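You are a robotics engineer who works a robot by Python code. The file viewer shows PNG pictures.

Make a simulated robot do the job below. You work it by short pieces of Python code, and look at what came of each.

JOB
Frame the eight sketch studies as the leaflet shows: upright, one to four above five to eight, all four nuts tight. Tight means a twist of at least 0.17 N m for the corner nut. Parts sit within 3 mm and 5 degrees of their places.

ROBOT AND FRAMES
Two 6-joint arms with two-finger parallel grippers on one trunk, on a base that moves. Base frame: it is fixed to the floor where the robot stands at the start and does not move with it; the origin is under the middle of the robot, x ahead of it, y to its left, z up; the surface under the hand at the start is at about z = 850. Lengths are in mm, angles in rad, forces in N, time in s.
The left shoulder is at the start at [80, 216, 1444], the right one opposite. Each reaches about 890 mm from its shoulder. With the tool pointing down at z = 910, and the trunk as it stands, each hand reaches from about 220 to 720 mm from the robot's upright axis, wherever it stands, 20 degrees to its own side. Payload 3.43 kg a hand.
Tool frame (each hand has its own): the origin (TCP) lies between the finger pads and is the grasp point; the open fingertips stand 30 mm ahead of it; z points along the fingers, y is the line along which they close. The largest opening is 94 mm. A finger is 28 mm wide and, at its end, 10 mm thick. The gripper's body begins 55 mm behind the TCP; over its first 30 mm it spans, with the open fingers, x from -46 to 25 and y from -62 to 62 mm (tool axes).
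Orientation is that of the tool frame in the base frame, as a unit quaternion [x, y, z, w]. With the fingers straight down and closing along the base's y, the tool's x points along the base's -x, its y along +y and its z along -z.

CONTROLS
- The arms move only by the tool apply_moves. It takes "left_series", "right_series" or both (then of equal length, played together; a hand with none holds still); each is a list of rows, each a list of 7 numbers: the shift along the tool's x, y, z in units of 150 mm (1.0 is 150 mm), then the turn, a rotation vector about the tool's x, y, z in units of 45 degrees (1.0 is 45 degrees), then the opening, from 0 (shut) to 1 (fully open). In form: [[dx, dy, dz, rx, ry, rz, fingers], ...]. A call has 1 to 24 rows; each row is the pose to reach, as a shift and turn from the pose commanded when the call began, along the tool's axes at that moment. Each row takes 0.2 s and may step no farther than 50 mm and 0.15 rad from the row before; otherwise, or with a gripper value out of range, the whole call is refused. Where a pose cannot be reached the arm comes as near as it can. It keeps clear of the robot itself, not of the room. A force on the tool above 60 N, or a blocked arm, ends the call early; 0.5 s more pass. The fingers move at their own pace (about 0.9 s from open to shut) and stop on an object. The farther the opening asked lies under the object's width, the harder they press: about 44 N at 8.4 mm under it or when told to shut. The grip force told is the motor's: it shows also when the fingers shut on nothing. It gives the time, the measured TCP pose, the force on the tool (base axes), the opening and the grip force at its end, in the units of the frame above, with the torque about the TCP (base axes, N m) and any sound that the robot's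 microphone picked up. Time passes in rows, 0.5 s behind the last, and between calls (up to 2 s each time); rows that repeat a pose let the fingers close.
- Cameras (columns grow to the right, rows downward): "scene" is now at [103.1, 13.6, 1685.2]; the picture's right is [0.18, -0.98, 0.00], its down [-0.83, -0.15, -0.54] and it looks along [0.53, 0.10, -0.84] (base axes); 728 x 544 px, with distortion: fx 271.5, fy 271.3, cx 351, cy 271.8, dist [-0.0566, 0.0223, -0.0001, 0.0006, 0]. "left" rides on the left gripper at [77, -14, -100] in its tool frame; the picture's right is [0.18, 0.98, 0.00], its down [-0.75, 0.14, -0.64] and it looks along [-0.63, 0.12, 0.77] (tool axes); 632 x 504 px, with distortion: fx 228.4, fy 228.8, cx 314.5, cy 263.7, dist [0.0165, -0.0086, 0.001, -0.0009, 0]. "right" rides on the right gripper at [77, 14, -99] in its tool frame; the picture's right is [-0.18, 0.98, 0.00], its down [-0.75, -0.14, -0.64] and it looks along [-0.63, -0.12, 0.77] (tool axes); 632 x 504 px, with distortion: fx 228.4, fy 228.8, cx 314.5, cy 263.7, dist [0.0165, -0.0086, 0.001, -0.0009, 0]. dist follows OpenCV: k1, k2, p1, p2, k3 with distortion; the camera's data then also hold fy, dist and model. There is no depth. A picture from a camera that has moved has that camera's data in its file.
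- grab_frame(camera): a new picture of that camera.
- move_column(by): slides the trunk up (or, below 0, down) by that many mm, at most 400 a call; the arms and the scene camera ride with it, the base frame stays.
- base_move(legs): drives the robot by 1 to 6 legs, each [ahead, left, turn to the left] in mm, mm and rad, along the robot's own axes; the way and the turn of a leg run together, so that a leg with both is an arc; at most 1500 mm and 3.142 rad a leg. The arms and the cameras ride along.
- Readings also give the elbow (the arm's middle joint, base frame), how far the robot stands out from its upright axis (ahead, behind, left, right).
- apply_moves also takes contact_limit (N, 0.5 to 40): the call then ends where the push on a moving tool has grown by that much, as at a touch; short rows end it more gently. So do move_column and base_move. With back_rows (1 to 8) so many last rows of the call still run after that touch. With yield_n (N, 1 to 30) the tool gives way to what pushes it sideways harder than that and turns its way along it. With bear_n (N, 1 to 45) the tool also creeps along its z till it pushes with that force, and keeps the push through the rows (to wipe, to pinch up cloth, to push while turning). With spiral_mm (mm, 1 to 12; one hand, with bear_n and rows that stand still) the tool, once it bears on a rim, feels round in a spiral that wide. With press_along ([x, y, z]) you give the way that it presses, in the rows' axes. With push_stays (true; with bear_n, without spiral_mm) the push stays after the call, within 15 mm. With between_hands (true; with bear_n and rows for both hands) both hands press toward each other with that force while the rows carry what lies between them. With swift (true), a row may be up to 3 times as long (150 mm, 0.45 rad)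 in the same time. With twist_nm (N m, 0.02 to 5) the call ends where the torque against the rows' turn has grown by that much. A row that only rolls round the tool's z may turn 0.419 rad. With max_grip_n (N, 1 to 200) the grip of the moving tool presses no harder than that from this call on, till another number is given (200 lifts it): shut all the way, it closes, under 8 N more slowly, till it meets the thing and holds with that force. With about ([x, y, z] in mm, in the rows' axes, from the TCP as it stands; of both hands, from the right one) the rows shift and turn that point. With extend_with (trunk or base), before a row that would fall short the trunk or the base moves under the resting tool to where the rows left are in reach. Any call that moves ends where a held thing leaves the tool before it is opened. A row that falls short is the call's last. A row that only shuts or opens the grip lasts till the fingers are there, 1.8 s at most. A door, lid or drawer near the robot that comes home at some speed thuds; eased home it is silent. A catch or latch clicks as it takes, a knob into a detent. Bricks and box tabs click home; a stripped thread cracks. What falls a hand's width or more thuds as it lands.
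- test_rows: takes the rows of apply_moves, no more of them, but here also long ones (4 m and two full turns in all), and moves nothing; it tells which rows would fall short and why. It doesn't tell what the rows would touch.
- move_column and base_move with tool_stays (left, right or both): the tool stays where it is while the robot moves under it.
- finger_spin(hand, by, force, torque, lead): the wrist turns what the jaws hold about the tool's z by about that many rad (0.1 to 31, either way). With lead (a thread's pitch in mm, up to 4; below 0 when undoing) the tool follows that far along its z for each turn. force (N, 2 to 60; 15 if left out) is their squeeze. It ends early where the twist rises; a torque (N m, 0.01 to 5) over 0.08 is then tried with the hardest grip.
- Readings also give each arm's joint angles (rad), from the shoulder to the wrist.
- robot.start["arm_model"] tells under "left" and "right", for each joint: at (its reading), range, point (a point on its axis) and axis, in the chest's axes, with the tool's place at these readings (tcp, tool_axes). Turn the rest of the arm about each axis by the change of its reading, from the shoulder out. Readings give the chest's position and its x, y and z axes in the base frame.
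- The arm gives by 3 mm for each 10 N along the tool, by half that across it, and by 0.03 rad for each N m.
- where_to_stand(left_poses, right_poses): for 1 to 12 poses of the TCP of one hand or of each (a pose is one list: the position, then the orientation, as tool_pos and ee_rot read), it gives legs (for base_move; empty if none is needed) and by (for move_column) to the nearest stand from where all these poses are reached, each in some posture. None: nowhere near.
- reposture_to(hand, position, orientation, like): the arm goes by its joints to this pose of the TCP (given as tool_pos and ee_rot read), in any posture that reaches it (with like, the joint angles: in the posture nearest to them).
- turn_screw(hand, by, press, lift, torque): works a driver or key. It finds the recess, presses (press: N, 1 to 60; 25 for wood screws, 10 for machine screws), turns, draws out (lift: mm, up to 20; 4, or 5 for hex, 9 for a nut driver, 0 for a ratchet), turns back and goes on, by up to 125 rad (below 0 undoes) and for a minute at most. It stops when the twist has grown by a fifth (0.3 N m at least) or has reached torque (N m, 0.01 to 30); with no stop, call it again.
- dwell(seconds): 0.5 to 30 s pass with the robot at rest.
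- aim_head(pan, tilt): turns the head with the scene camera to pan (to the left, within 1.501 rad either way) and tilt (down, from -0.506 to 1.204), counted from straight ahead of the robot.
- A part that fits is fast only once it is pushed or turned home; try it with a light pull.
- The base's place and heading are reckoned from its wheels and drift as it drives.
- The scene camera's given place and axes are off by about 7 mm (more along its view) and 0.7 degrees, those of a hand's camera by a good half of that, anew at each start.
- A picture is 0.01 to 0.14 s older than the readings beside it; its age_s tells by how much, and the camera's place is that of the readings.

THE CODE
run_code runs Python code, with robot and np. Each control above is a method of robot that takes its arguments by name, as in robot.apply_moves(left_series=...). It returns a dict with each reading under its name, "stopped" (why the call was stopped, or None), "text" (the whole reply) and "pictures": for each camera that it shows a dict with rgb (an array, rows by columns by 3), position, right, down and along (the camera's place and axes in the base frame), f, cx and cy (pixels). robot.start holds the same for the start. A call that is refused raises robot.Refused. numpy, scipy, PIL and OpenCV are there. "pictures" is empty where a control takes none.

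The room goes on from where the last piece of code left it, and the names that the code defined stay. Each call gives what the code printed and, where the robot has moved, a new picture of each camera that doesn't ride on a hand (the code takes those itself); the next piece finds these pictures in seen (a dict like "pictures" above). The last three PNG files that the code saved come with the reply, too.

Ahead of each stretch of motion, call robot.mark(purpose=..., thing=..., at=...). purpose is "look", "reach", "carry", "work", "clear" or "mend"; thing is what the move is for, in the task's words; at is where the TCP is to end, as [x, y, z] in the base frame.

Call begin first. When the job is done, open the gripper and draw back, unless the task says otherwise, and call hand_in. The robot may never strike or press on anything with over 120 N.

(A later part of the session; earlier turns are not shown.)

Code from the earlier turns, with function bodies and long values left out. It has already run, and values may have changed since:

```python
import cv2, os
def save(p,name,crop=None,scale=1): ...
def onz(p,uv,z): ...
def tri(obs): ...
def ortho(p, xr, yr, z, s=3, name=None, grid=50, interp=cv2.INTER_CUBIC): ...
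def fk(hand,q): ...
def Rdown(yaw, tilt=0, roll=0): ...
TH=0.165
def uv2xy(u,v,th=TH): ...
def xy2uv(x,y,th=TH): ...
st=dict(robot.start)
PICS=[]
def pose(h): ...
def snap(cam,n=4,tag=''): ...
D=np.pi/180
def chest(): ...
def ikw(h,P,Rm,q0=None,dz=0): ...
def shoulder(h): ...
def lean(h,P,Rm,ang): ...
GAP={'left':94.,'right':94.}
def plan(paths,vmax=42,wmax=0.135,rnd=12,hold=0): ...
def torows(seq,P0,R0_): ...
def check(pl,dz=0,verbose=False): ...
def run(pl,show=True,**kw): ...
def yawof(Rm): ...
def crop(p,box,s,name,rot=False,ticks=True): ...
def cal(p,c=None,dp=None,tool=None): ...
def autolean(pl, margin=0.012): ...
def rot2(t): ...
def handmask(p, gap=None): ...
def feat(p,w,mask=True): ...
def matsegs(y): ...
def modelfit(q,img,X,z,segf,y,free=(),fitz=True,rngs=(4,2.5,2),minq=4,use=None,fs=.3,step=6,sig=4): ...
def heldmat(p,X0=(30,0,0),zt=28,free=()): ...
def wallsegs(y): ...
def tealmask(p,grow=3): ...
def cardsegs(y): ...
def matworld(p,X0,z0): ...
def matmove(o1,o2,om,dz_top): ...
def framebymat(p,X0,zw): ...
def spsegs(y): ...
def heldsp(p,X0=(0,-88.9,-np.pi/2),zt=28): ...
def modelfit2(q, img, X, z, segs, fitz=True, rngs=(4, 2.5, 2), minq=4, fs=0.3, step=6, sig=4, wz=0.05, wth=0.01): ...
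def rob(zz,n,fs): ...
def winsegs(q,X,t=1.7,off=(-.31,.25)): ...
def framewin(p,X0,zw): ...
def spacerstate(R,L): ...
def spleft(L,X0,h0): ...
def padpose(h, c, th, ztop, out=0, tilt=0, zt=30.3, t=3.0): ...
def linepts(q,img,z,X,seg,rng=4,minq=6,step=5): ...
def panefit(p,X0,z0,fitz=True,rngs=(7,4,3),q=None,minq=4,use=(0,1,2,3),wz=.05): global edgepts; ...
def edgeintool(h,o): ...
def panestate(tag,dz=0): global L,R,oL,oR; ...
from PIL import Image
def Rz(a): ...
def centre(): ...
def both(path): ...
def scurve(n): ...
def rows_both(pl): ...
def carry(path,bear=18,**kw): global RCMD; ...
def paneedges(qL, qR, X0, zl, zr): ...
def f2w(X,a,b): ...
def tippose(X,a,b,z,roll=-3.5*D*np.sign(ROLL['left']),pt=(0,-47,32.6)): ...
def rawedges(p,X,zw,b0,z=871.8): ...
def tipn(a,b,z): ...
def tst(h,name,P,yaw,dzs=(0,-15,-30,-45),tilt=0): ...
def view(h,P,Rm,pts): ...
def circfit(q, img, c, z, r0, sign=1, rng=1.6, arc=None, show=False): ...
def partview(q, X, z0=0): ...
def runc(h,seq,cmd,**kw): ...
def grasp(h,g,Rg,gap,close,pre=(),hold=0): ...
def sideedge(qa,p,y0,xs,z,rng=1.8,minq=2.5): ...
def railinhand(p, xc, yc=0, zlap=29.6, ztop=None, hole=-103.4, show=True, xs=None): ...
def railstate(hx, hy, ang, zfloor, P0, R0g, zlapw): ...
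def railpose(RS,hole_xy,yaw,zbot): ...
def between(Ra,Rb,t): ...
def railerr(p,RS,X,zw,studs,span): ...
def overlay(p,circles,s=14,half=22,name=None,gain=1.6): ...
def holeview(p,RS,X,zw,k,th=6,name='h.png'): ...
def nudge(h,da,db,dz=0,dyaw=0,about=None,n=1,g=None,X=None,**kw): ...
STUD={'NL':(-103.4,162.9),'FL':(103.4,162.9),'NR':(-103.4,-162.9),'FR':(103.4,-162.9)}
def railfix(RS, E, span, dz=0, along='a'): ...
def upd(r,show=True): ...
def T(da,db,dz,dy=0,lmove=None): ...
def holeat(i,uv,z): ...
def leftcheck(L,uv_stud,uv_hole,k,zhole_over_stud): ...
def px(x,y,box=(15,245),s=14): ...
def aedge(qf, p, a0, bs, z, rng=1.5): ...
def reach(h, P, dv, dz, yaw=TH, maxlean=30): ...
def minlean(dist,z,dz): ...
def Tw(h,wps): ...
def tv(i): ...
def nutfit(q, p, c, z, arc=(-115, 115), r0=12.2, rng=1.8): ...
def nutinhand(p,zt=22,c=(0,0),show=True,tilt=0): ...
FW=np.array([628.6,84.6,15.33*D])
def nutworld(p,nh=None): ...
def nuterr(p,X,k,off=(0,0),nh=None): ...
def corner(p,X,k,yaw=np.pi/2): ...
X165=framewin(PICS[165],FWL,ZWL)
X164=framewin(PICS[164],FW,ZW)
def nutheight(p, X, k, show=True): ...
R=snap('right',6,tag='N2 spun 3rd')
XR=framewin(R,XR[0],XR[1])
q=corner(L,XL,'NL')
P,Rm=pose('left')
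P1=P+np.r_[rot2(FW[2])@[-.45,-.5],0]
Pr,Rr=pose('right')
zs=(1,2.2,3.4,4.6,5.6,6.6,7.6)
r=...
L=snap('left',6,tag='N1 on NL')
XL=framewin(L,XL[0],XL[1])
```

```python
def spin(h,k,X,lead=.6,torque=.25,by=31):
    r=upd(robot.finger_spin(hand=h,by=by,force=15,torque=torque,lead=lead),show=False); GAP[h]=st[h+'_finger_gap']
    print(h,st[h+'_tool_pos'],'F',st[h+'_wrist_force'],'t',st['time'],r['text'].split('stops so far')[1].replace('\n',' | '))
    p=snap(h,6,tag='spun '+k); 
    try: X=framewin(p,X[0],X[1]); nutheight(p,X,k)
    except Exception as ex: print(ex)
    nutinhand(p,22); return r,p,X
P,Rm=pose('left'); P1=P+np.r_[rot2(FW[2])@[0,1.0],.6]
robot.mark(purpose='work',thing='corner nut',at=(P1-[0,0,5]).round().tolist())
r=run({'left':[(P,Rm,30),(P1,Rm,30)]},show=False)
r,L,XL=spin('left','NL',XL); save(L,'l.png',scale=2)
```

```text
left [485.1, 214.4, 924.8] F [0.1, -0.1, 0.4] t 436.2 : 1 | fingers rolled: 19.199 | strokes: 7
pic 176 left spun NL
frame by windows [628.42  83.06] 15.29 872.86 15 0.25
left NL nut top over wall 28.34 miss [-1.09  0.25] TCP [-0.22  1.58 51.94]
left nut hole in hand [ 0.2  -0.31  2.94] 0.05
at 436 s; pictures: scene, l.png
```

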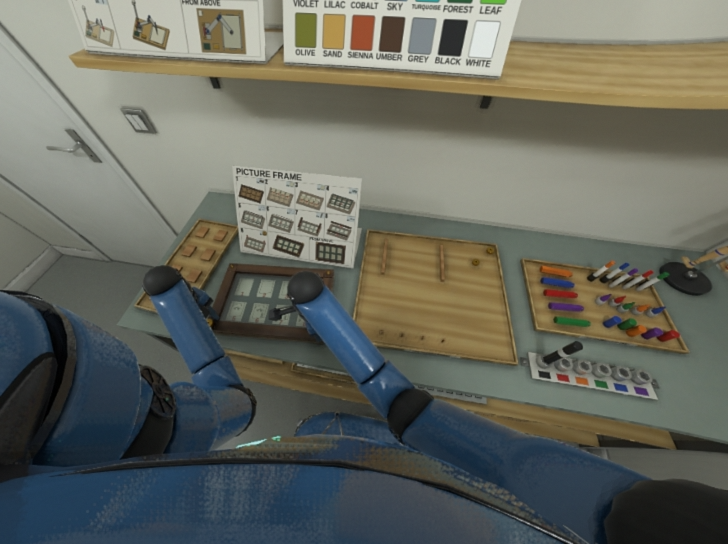

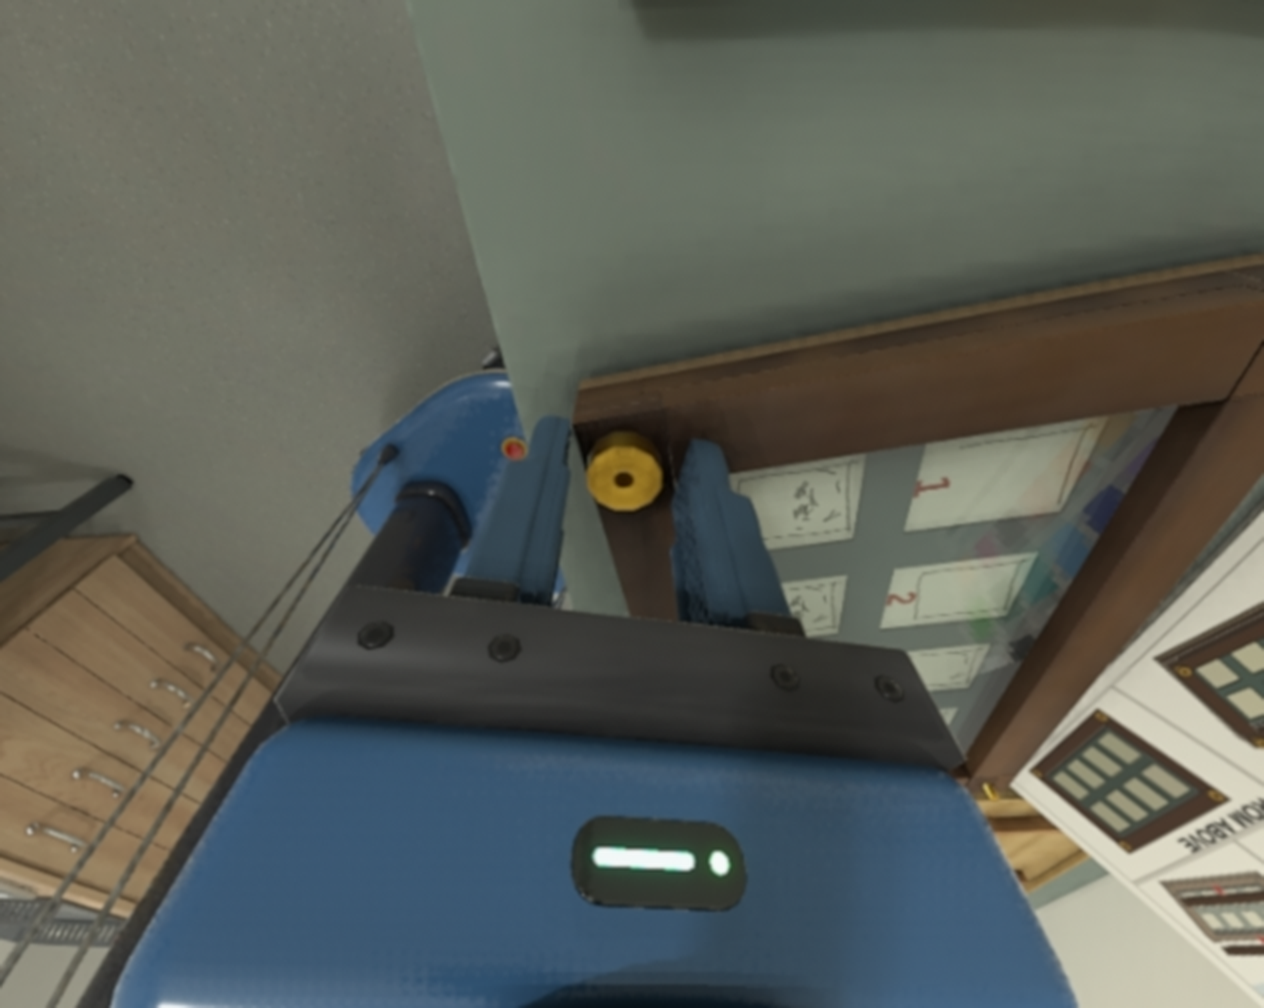

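```python
r,L,XL=spin('left','NL',XL,lead=1.0); save(L,'l.png',scale=2)
```

```text
left [486.1, 214.9, 920.4] F [0.1, -0.4, -0.5] t 509.1 : 1 | fingers rolled: 11.013 | strokes: 7
pic 177 left spun NL
frame by windows [630.96  84.92] 15.03 870.41 17 0.26
left NL nut top over wall 25.07 miss [-0.2   0.81] TCP [-2.8   0.21 49.99]
left nut hole in hand [0.9 0.1 3.1] 0.05
at 509 s; pictures: scene, l.png
```

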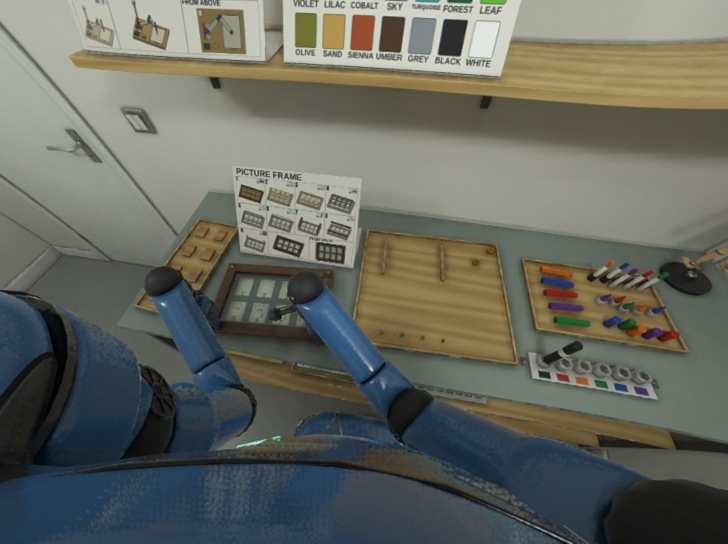

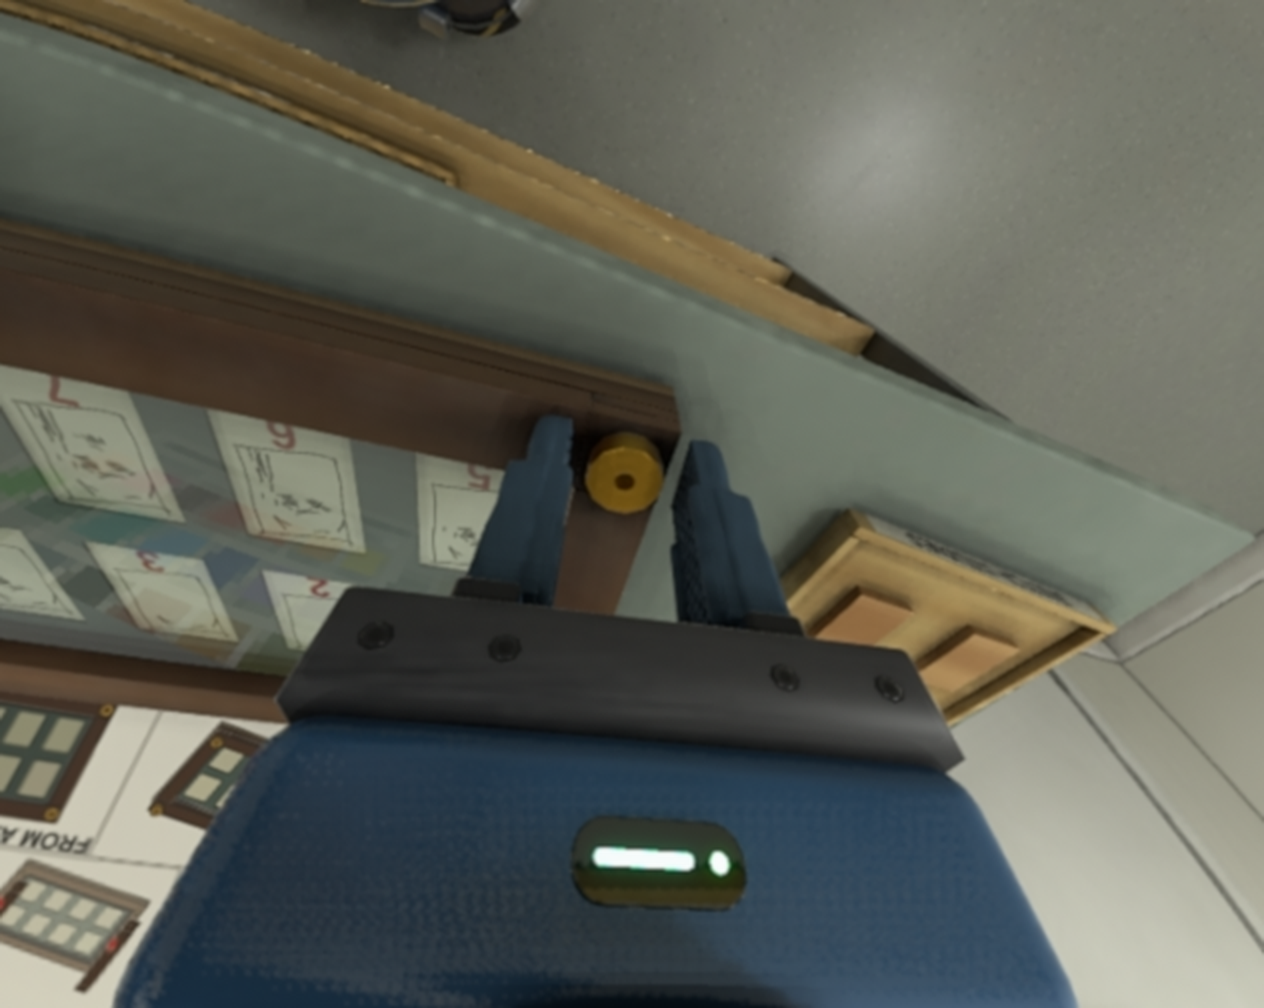

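```python
print(r['stopped'])
r,L,XL=spin('left','NL',XL,lead=0.6); save(L,'l.png',scale=2); print(r['stopped'])
```

```text
None
left [485.4, 215.3, 919.8] F [-0.4, -1.2, 0.2] t 578.0 : 1 | fingers rolled: 17.628 | strokes: 7
pic 178 left spun NL
frame by windows [628.04  84.19] 15.21 871.72 12 0.43
left NL nut top over wall 27.74 miss [-1.01  0.14] TCP [ 0.14  1.03 48.08]
left nut hole in hand [ 2.03 -0.36  3.05] 0.04
None
at 578 s; pictures: scene, l.png
```

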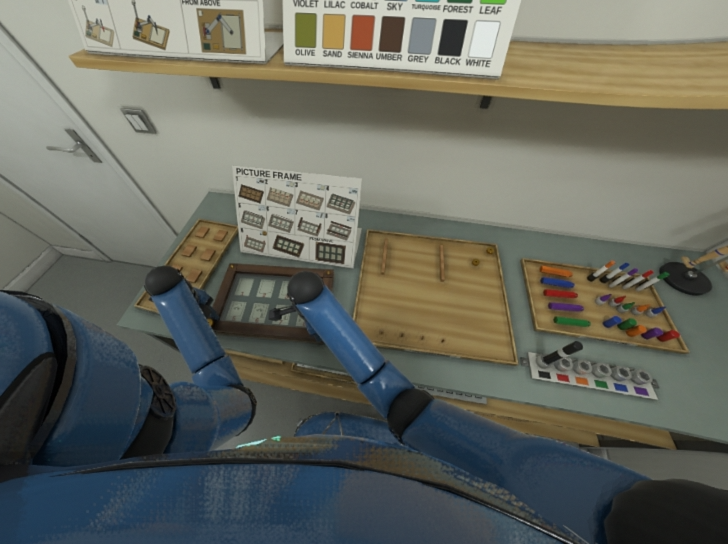

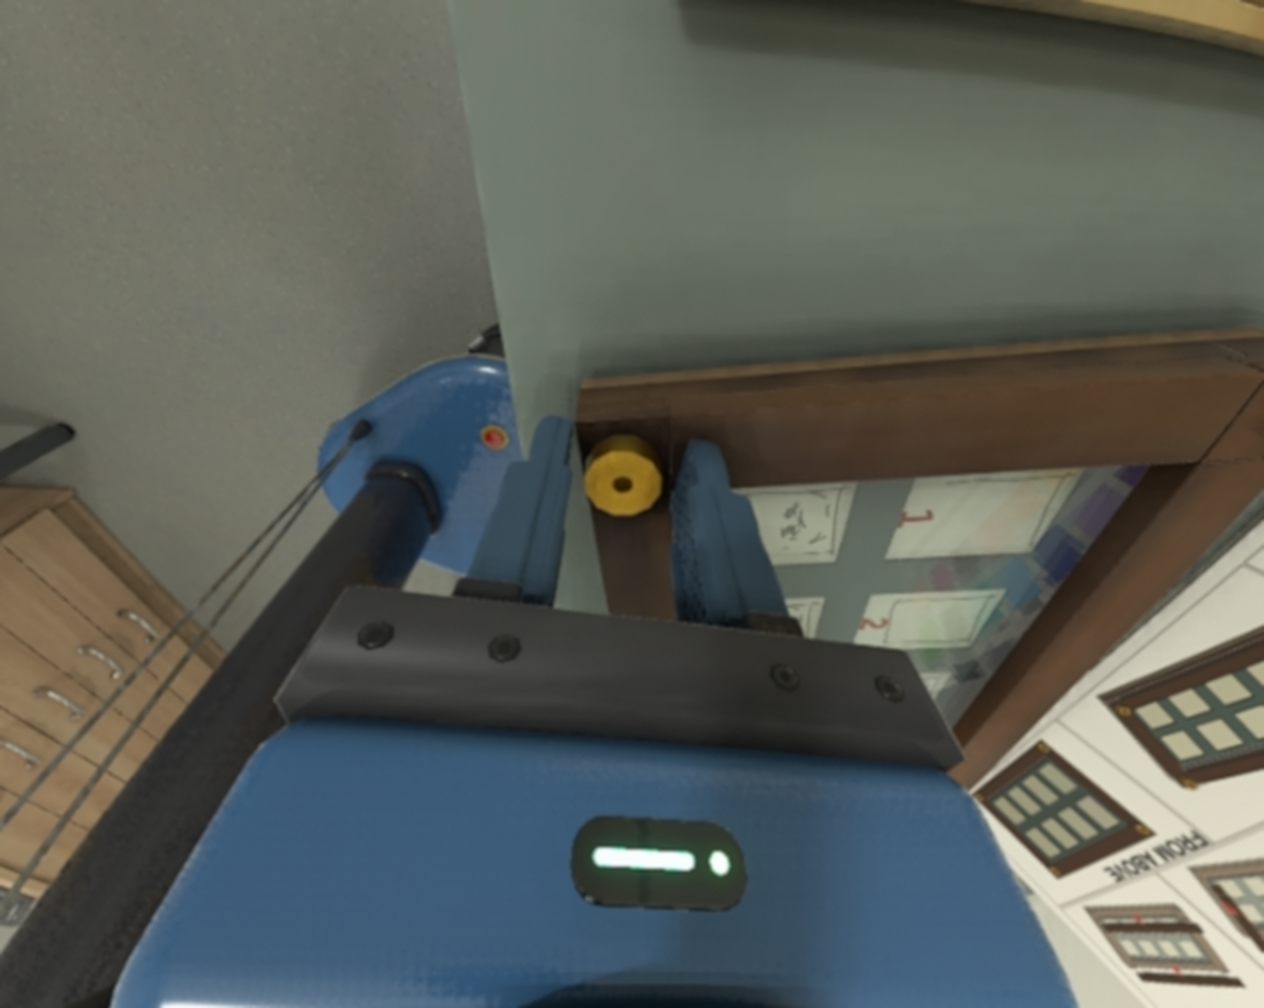

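```python
print(r['text'].split('head pan')[1]); print([k for k in st.keys() if k not in robot.start])
def zoom(p,c,half=26,s=9,gain=1.8):
    return np.clip(np.array(Image.fromarray(p['rgb']).crop((c[0]-half,c[1]-half,c[0]+half,c[1]+half)).resize((2*half*s,2*half*s),Image.BICUBIC))*gain,0,255).astype('uint8')
a=np.hstack([zoom(PICS[i],(312,236),gain=1.5) for i in (176,177,178)]); b=np.hstack([zoom(PICS[i],(318,232),gain=1.5) for i in (170,171,173)])
Image.fromarray(np.vstack([a,b])).save('o.png')
for i in (176,177,178):
    p=PICS[i]; X=framewin(p,XL[0],XL[1]); zt,_=nutheight(p,X,'NL',False); q=corner(p,X,'NL',0); v,e=nutfit(q,p,(0,0),zt-23.7,arc=(-100,100)); print(i,v[:3].round(2),round(v[3]/D,1),e,'tool yaw',round(yawof(p['tool'][1])/D,1))
```

```text
, tilt: [0.185, 1.002]
stops so far: 1
fingers rolled: 17.628
strokes: 7
['stops so far', 'stopped in leg 1', "left joints allow a turn about the tool's z of", "right joints allow a turn about the tool's z of", 'left_mean force', 'right_mean force', 'stopped in row 4 (right hand)', 'right hand out of reach, approached as far as the arm can', 'stopped in row 8 (right hand)', 'stopped in row 2 (right hand)', 'fingers rolled', 'strokes', 'stopped in row 7 (left hand)']
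frame by windows [628.43  83.06] 15.29 872.85 15 0.25
176 [-0.92 -0.09 12.05] -11.5 0.06778918002193102 tool yaw -96.0
frame by windows [630.97  84.91] 15.03 870.41 17 0.26
177 [-0.33  0.82 12.62] -0.4 0.05991119959205804 tool yaw 19.6
frame by windows [628.04  84.2 ] 15.21 871.73 12 0.43
178 [-0.89 -0.08 12.08] -5.7 0.06759474916819919 tool yaw -90.0
at 578 s; pictures: o.png
```

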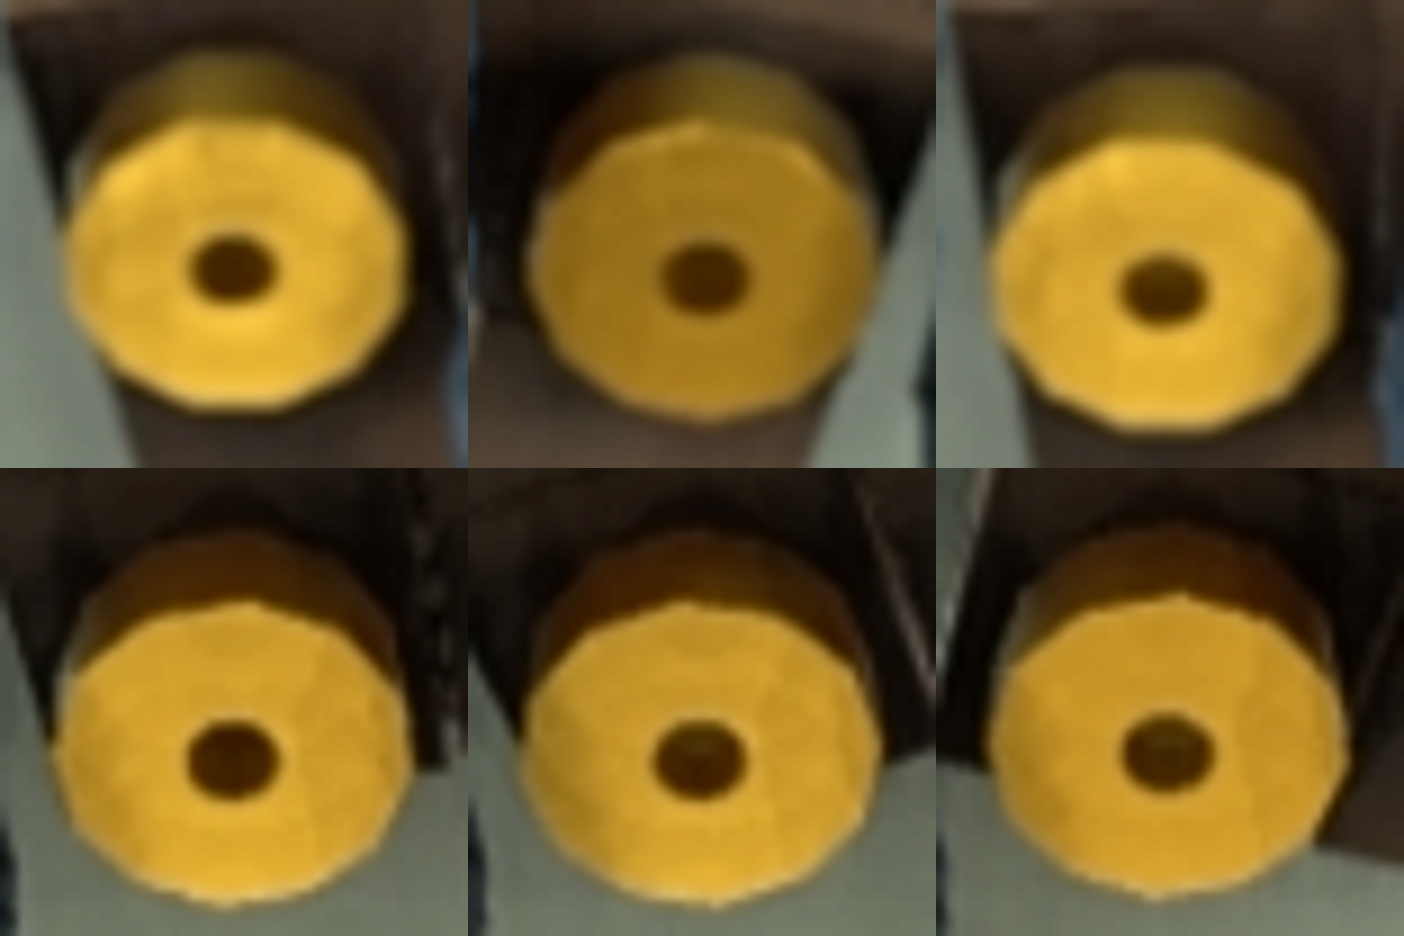

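```python
ims=[];XX={}
for i,k,X0 in ((176,'NL',XL),(177,'NL',XL),(178,'NL',XL),(170,'NR',XR),(171,'NR',XR),(173,'NR',XR)):
    p=PICS[i]; X=framewin(p,X0[0],X0[1]); XX[i]=X; q=corner(p,X,k,0); print(i,q['position'].round(1))
    ims.append(np.clip(ortho(q,(-26,26),(-26,26),-10.5,s=9,grid=0)*1.9,0,255).astype('uint8'))
    for t in range(-20,21,5):
        cv2.drawMarker(ims[-1],(int((26-t)*9),int(26*9)),(255,0,0),cv2.MARKER_CROSS,5,1); cv2.drawMarker(ims[-1],(int(26*9),int((26-t)*9)),(255,0,0),cv2.MARKER_CROSS,5,1)
Image.fromarray(np.vstack([np.hstack(ims[:3]),np.hstack(ims[3:])])).save('o.png')
```

```text
frame by windows [628.43  83.06] 15.29 872.85 15 0.25
176 [ 17.9  82.4 127.8]
frame by windows [630.97  84.91] 15.03 870.41 17 0.26
177 [-81.4 -19.3 127.3]
frame by windows [628.04  84.2 ] 15.21 871.73 12 0.43
178 [ 10.4  83.  124. ]
frame by windows [628.76  83.37] 15.31 873.89 8 0.06
170 [ 14.8  77.6 123.2]
frame by windows [630.41  80.72] 15.23 873.6 6 0.04
171 [ 28.8  74.  120.2]
frame by windows [629.36  82.01] 15.32 874.61 13 0.16
173 [-21.8  76.2 120.9]
at 578 s; pictures: o.png
```

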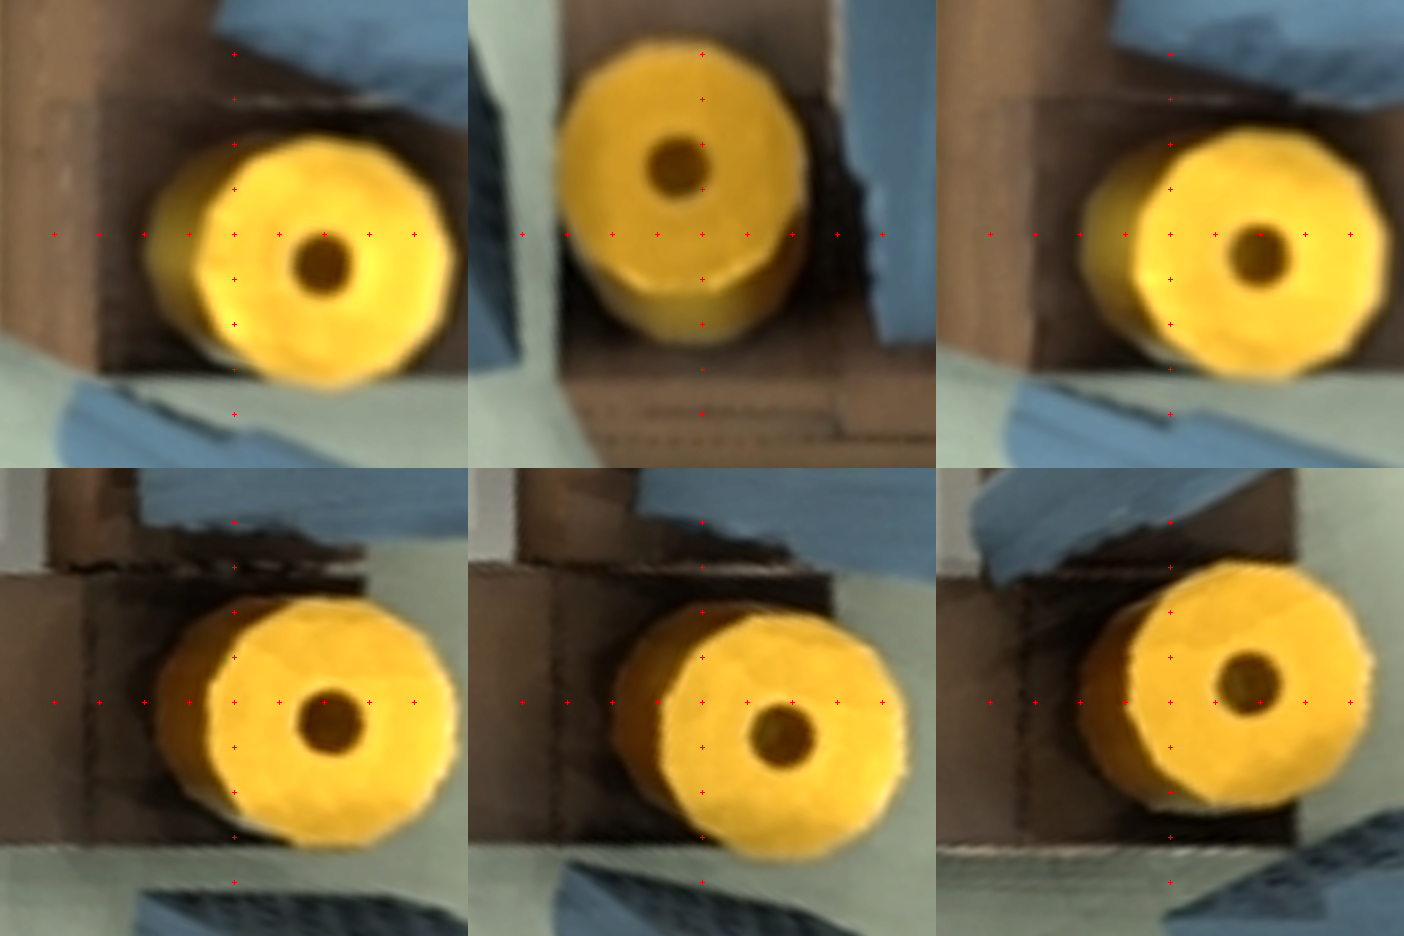

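```python
ims=[]
for i,k,X0 in ((165,'NL',X165),(175,'NL',(np.array([626.86,86.89,15.35*D]),874.2)),(164,'NR',X164),(169,'NR',(np.array([630,84,15.2*D]),872))):
    p=PICS[i]; X=framewin(p,X0[0],X0[1]); q=corner(p,X,k,0); print(i,q['position'].round(1))
    ims.append(np.clip(ortho(q,(-35,26),(-26,32),-10.5,s=9,grid=0)*2.2,0,255).astype('uint8'))
    for t in range(-20,26,5):
        cv2.drawMarker(ims[-1],(int((32-t)*9),int(26*9)),(255,0,0),cv2.MARKER_CROSS,5,1); cv2.drawMarker(ims[-1],(int(32*9),int((26-t)*9)),(255,0,0),cv2.MARKER_CROSS,5,1)
Image.fromarray(np.vstack([np.hstack(ims[:2]),np.hstack(ims[2:])])).save('o.png'); print(st['left_joint angles'])
```

```text
frame by windows [626.65  87.43] 15.39 872.41 7 0.05
165 [ 14.6 -68.4 140.4]
frame by windows [626.86  86.89] 15.35 874.22 9 0.06
175 [ 13.2 -81.4 130.1]
frame by windows [629.22  83.01] 15.24 873.2 11 0.22
164 [-13.9 -61.9 136.4]
frame by windows [630.02  84.02] 15.2 871.91 7 0.15
169 [-14.7 -78.5 127.4]
[0.815, 0.089, 0.0, 1.847, -0.005, -1.955, -2.552]
at 578 s; pictures: o.png
```

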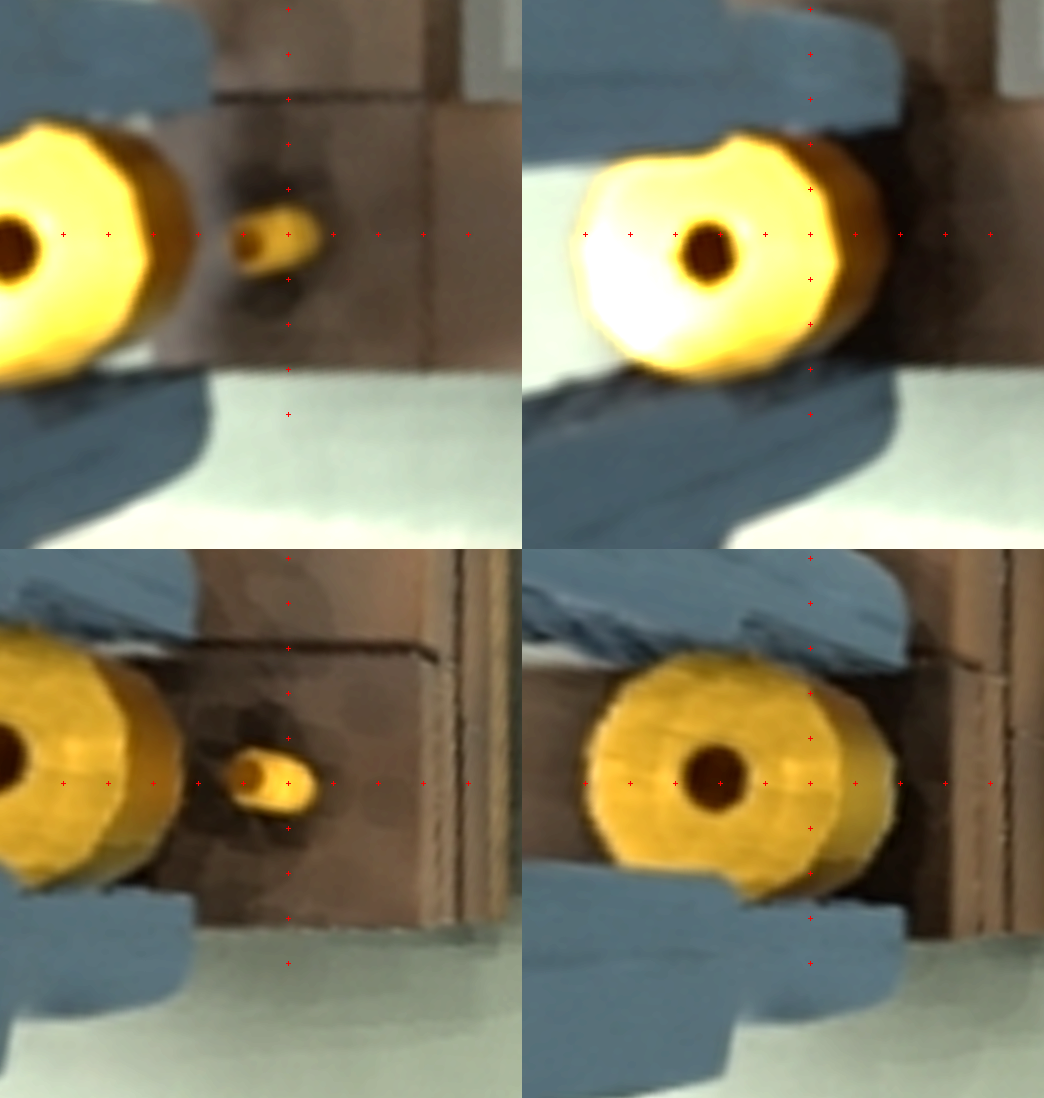

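```python
def twist(h,pre=0,n=18,step=.02,lim=.25,dP=(0,0,0)):
    P,Rm=pose(h); R1=Rz(pre)@Rm; P=P+np.array(dP); k=max(1,int(np.ceil(abs(pre)/.14)))
    r=run({h:[(P,Rz(pre*(j+1)/k)@Rm,GAP[h]) for j in range(k)]+[(P,R1,14),(P,R1,14)]},show=False)
    print('gripped',st[h+'_finger_gap'],st[h+'_grip_force'],st[h+'_wrist_force'],st[h+'_ft_torque']); y0=yawof(pose(h)[1])
    P,Rm=pose(h); r=run({h:[(P,Rz(-step*(j+1))@Rm,14) for j in range(n)]},twist_nm=lim,show=False)
    print(r['stopped'],'| turned deg',round((yawof(pose(h)[1])-y0)/D,1),'T',st[h+'_ft_torque'],'F',st[h+'_wrist_force'],'gap',st[h+'_finger_gap']); return r
robot.mark(purpose='work',thing='corner nut',at=[485,215,921])
r=twist('left',pre=9.5*D,dP=(0,0,1))
L=snap('left',6,tag='NL twisted'); X=framewin(L,XX[178][0],XX[178][1]); zt,_=nutheight(L,X,'NL'); save(L,'l.png',scale=2)
```

```text
gripped 22.9 39.7 [-3.1, -0.4, 0.1] [-0.02, -0.02, 0.04]
left [485.1 214.6 920.4] [ 0.654  0.756 -0.01   0.001] F [-0.6, -0.3, 0.5] T [0.0, 0.04, -0.06] gap 22.9 grip 39.3
right [ 571.6 -102.8  940.5] [ 0.413  0.911 -0.006  0.001] F [0.3, 1.5, -0.4] T [-0.02, -0.03, -0.02] gap 38.2 grip 0.0
t 580.7 stopped stopped in row 3 (left hand): the torque grew by the amount asked; the commanded pose is now the measured one base [230.9, -321.9, 0.166] chest z 1403.4
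stopped in row 3 (left hand): the torque grew by the amount asked; the commanded pose is now the measured one | turned deg -1.2 T [0.0, 0.04, -0.06] F [-0.6, -0.3, 0.5] gap 22.9
pic 179 left NL twisted
frame by windows [632.71  78.93] 15.09 866.21 10 0.1
left NL nut top over wall 24.19 miss [-4.06 -0.08] TCP [-3.8   6.52 54.19]
at 581 s; pictures: scene, l.png
```

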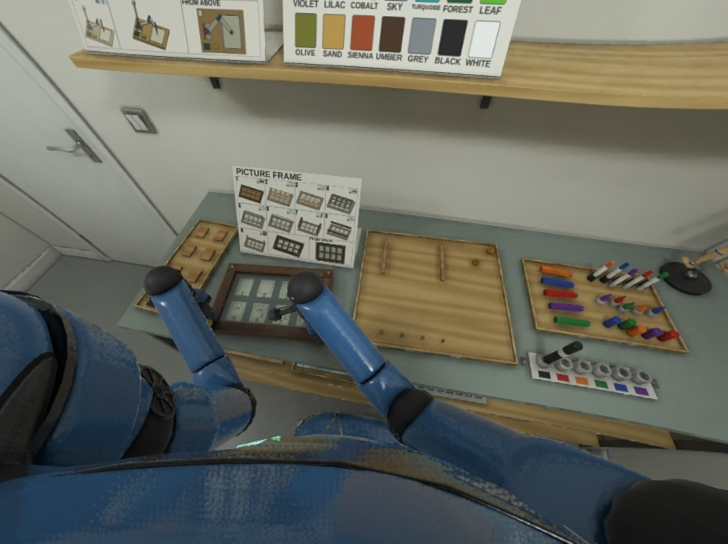

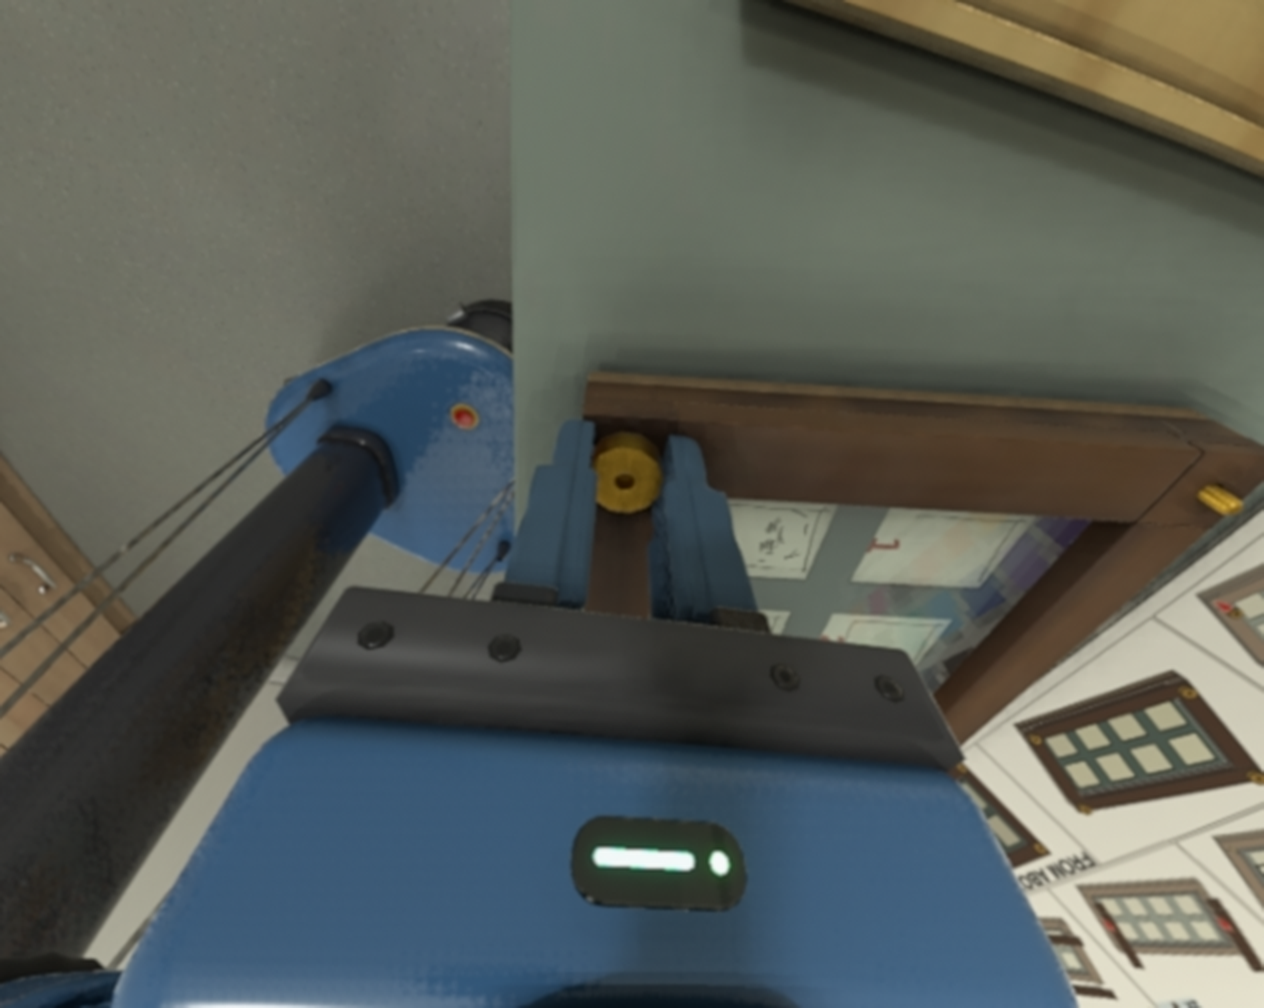

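```python
q3=cal(PICS[173]); q9=cal(PICS[179]); q7=cal(PICS[177])
c=onz(q3,(512.5,317),850)[0]; print('leaflet corner uv',xy2uv(*c[:2]))
# nut marks of the 'from above' drawing, seen by both hands
for a,b in (((556,310.5),(522,369.5)),):
    pass
S=snap('scene',6,'two nuts'); 
X,e=tri([(S,(361.5,178.5)),(PICS[151],(450.5,188.5))]); print('top right',xy2uv(*X[:2]),X[2],e)
X,e=tri([(S,(353.5,268)),(PICS[151],(430.5,278))]); print('bottom right',xy2uv(*X[:2]),X[2],e)
X,e=tri([(S,(233,166.5)),(PICS[151],(311,174))]); print('top left',xy2uv(*X[:2]),X[2],e)
X,e=tri([(S,(73,68)),(PICS[151],(183.5,74.5))]); print('shelf front lower corner',xy2uv(*X[:2]),X[2],e)
X,e=tri([(S,(484,108)),(PICS[151],(583.5,116))]); print('bracket foot',xy2uv(*X[:2]),X[2],e)
X,e=tri([(S,(213,191)),(PICS[151],(264.5,198))]); print('table back left',xy2uv(*X[:2]),X[2],e)
save(S,'s.png',scale=2)
print({k:xy2uv(*f2w(FW,*v)).round() for k,v in STUD.items()})
```

```text
leaflet corner uv [ 817.50681783 -247.02926041]
pic 180 scene two nuts
top right [ 943.95215572 -251.92373988] 1117.6963730054426 [array([ 0. , -0.3]), array([-0. ,  0.3])]
bottom right [ 788.66490157 -257.81878367] 867.1310518946639 [array([ 0.1, -0.6]), array([-0.1,  0.6])]
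top left [951.19049008 170.0092037 ] 1102.6493885605191 [array([-0. , -0.4]), array([-0. ,  0.4])]
shelf front lower corner [839.95303721 375.26256636] 1406.1035906010172 [array([-0.9, -1.7]), array([0.4, 1.7])]
bracket foot [1112.44856554 -563.57485588] 1274.6085455700825 [array([ 0.2, -0.7]), array([-0.3,  0.8])]
table back left [1148.71000255  485.57520691] 783.5802559572121 [array([-0. ,  0.4]), array([ 0. , -0.4])]
{'NL': array([514., 132.]), 'FL': array([720., 153.]), 'NR': array([ 548., -192.]), 'FR': array([ 753., -171.])}
at 581 s; pictures: s.png
```

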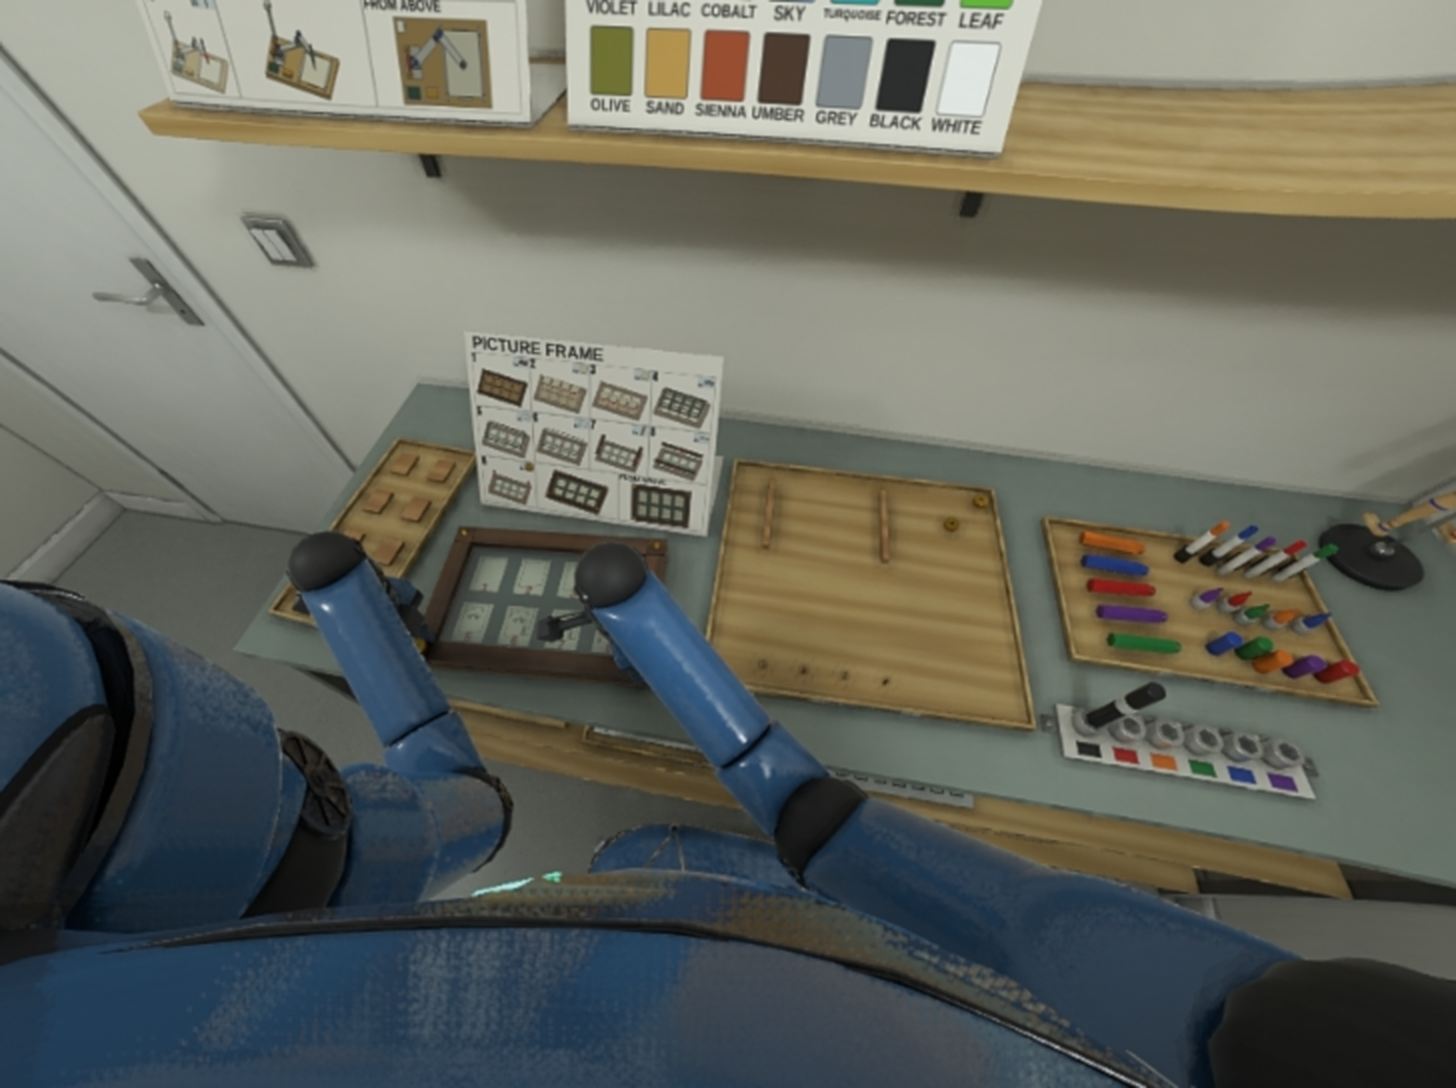

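```python
def elbow(h,q,dz=0):
    c,A=chest(); out=fk(h,q); return out
n3=holeat(156,(340.5,289),869.3); print('N3',n3,xy2uv(*n3))
Pl,Rl=pose('left'); Pr,Rr=pose('right')
Lp=np.r_[uv2xy(580,130),1135]; azl=np.arctan2(*(Lp-shoulder('left'))[1::-1])
for t in (25,30,35,40):
    q,e=ikw('left',Lp,Rdown(azl,t*D)); print(t,q.round(2),round(e,1))
az3=np.arctan2(*(n3-shoulder('right')[:2])[::-1]); Rp=np.r_[n3-44*np.array([np.cos(az3),np.sin(az3)]),925]
for dz in (0,-90,-175):
    for P in (Rp,np.r_[n3,915],np.r_[n3,891],np.r_[f2w(FW,*STUD['FR']),940],np.r_[f2w(FW,*STUD['FR']),921]):
        q,e=ikw('right',P,Rdown(TH),np.array([0,.5,0,1.2,0,-1.7,0]),dz); print(dz,P.round(),q.round(2),round(e,1))
```

```text
N3 [1003.46260543 -504.68907957] [ 906.93757515 -662.65564383]
25 [ 0.7   0.21  0.    2.34  0.   -2.01 -0.  ] 24.3
30 [ 0.7   0.2   0.    2.37  0.   -2.01 -0.  ] 9.5
35 [ 0.7   0.18  0.    2.4   0.   -1.97 -0.  ] 0.0
40 [ 0.7   0.12  0.    2.43  0.   -1.85 -0.  ] 0.0
0 [ 959. -506.  925.] [ 0.14  0.86  0.    0.62  0.   -1.48 -0.14] 0.0
0 [1003. -505.  915.] [ 0.14  1.05  0.    0.22  0.   -1.19 -0.14] 22.4
0 [1003. -505.  891.] [ 0.14  1.02  0.    0.22  0.   -1.14 -0.14] 30.0
0 [771. -45. 940.] [-0.68  1.08  0.    0.22  0.   -1.29  0.68] 2.9
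0 [771. -45. 921.] [-0.68  1.05  0.    0.22  0.   -1.24  0.68] 8.3
-90 [ 959. -506.  925.] [ 0.14  0.84  0.    0.95  0.   -1.79 -0.14] 0.0
-90 [1003. -505.  915.] [ 0.14  1.16  0.    0.27  0.   -1.43 -0.14] 0.0
-90 [1003. -505.  891.] [ 0.14  1.15  0.    0.22  0.   -1.35 -0.14] 5.0
-90 [771. -45. 940.] [-0.68  0.96  0.    0.76  0.   -1.72  0.68] 0.0
-90 [771. -45. 921.] [-0.68  0.96  0.    0.7   0.   -1.66  0.68] 0.0
-175 [ 959. -506.  925.] [ 0.14  0.9   0.    1.09  0.   -2.   -0.14] 0.0
-175 [1003. -505.  915.] [ 0.14  1.08  0.    0.69  0.   -1.78 -0.14] 0.0
-175 [1003. -505.  891.] [ 0.14  1.07  0.    0.64  0.   -1.71 -0.14] 0.0
-175 [771. -45. 940.] [-0.68  1.01  0.    0.92  0.   -1.93  0.68] 0.0
-175 [771. -45. 921.] [-0.68  1.    0.    0.89  0.   -1.89  0.68] 0.0
at 581 s; pictures: none, as the robot has not moved
```

```python
Pl,Rl=pose('left'); Pr,Rr=pose('right')
r=run({'left':[(Pl,Rl,40)]},show=False)
Lp=np.r_[uv2xy(615,150),1130]; azl=np.arctan2(*(Lp-shoulder('left'))[1::-1]); RLp=Rdown(azl-60*D); RLp=lean('left',Lp,RLp,34*D)
Rp=np.r_[n3-38*np.array([np.cos(az3),np.sin(az3)]),919]
pl=plan({'left':[(Pl+[0,0,20],Rl,40),(Lp,RLp,40)],'right':[(np.r_[uv2xy(640,-330),938],between(Rr,Rdown(TH),.3),38),(Rp,Rdown(TH),38)]},rnd=8,vmax=44)
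pl=autolean(pl); check(pl)
print(robot.test_rows(**{h+'_series':torows(s,*pose(h)) for h,s in pl.items()})['text'])
c,A=chest()
for h,dz in (('left',-170),('right',-170)):
    q,e=ikw(h,pl[h][-1][0]+([0,0,dz] if h=='left' else 0),pl[h][-1][1],None,dz); el=c+[0,0,dz]+A@fk(h,q)[2][3]; print(h,q.round(2),round(e,1),'elbow',xy2uv(*el[:2]).round(),el[2].round())
```

```text
left lean deg [0.5 1.8 2.  2.  1.7 1.2 0.5 0.  0.  0.  0.  0.  0.  0. ]
left 14 rows; max ik err 0.0 at 1 qmin [ 0.68  0.09  0.    1.89  0.   -2.   -2.4 ] qmax [ 0.83  0.26  0.    2.25  0.15 -1.92 -1.05] maxstep 0.12
right 14 rows; max ik err 0.0 at 8 qmin [-0.87  0.3   0.    0.47 -0.01 -1.93 -0.14] qmax [ 0.14  0.93  0.    1.62  0.   -1.39  1.85] maxstep 0.25
every row is in reach
left [ 0.68  0.26  0.    2.25  0.   -1.92 -1.05] 0.0 elbow [359. -58.] 894.0
right [ 0.14  0.91  0.    1.04  0.   -1.95 -0.14] 0.0 elbow [ 563. -614.] 1042.0
at 581 s; pictures: scene
```

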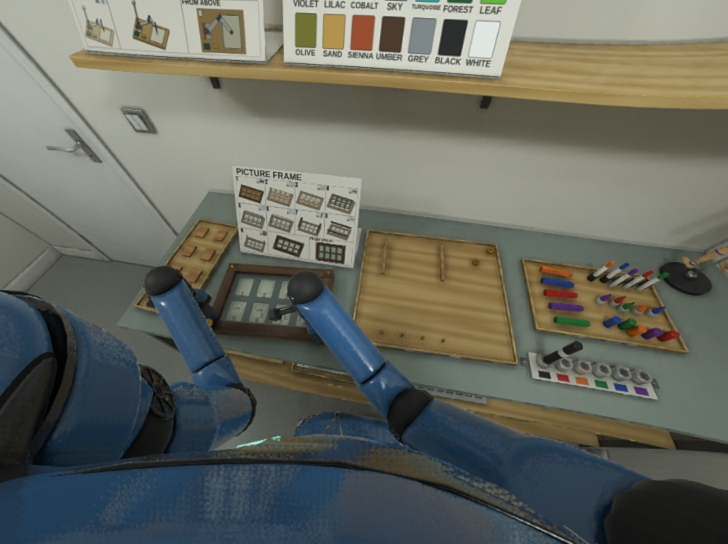

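```python
robot.mark(purpose='reach',thing='corner nut',at=[1003,-505,892])
r=run(pl)
if not r['stopped']:
    r=upd(robot.move_column(by=-170,tool_stays='right'))
R=snap('right',6,tag='before N3'); L=snap('left',6,tag='parked low')
save(R,'r.png',scale=2); save(L,'l.png',scale=2); print(st['left_elbow'],st['right_elbow'],st['right_joint angles'])
```

```text
left [ 582.6  248.3 1130.2] [0.098 0.951 0.239 0.17 ] F [-0.1, 0.1, -0.5] T [-0.02, 0.03, 0.0] gap 40.1 grip 0.0
right [ 967.1 -506.   919.8] [-0.083  0.997  0.003  0.   ] F [0.8, -0.2, 0.3] T [0.06, -0.03, 0.01] gap 38.2 grip 0.2
t 584.7 stopped None base [230.8, -321.9, 0.166] chest z 1404.1
left [583.7 248.7 961. ] [0.099 0.951 0.238 0.17 ] F [-0.2, -1.1, 0.8] T [-0.03, 0.0, -0.03] gap 40.1 grip 0.2
right [ 968.8 -505.8  920.1] [-0.083  0.997  0.002  0.   ] F [-1.2, -0.2, 0.3] T [0.01, 0.03, -0.01] gap 38.2 grip 0.0
t 587.9 stopped None base [230.8, -321.9, 0.166] chest z 1234.5
pic 181 right before N3
pic 182 left parked low
[362.7, 2.5, 891.2] [658.6, -514.2, 1046.1] [0.138, 0.923, 0.0, 1.018, 0.003, -1.941, -0.138]
at 588 s; pictures: scene, r.png, l.png
```

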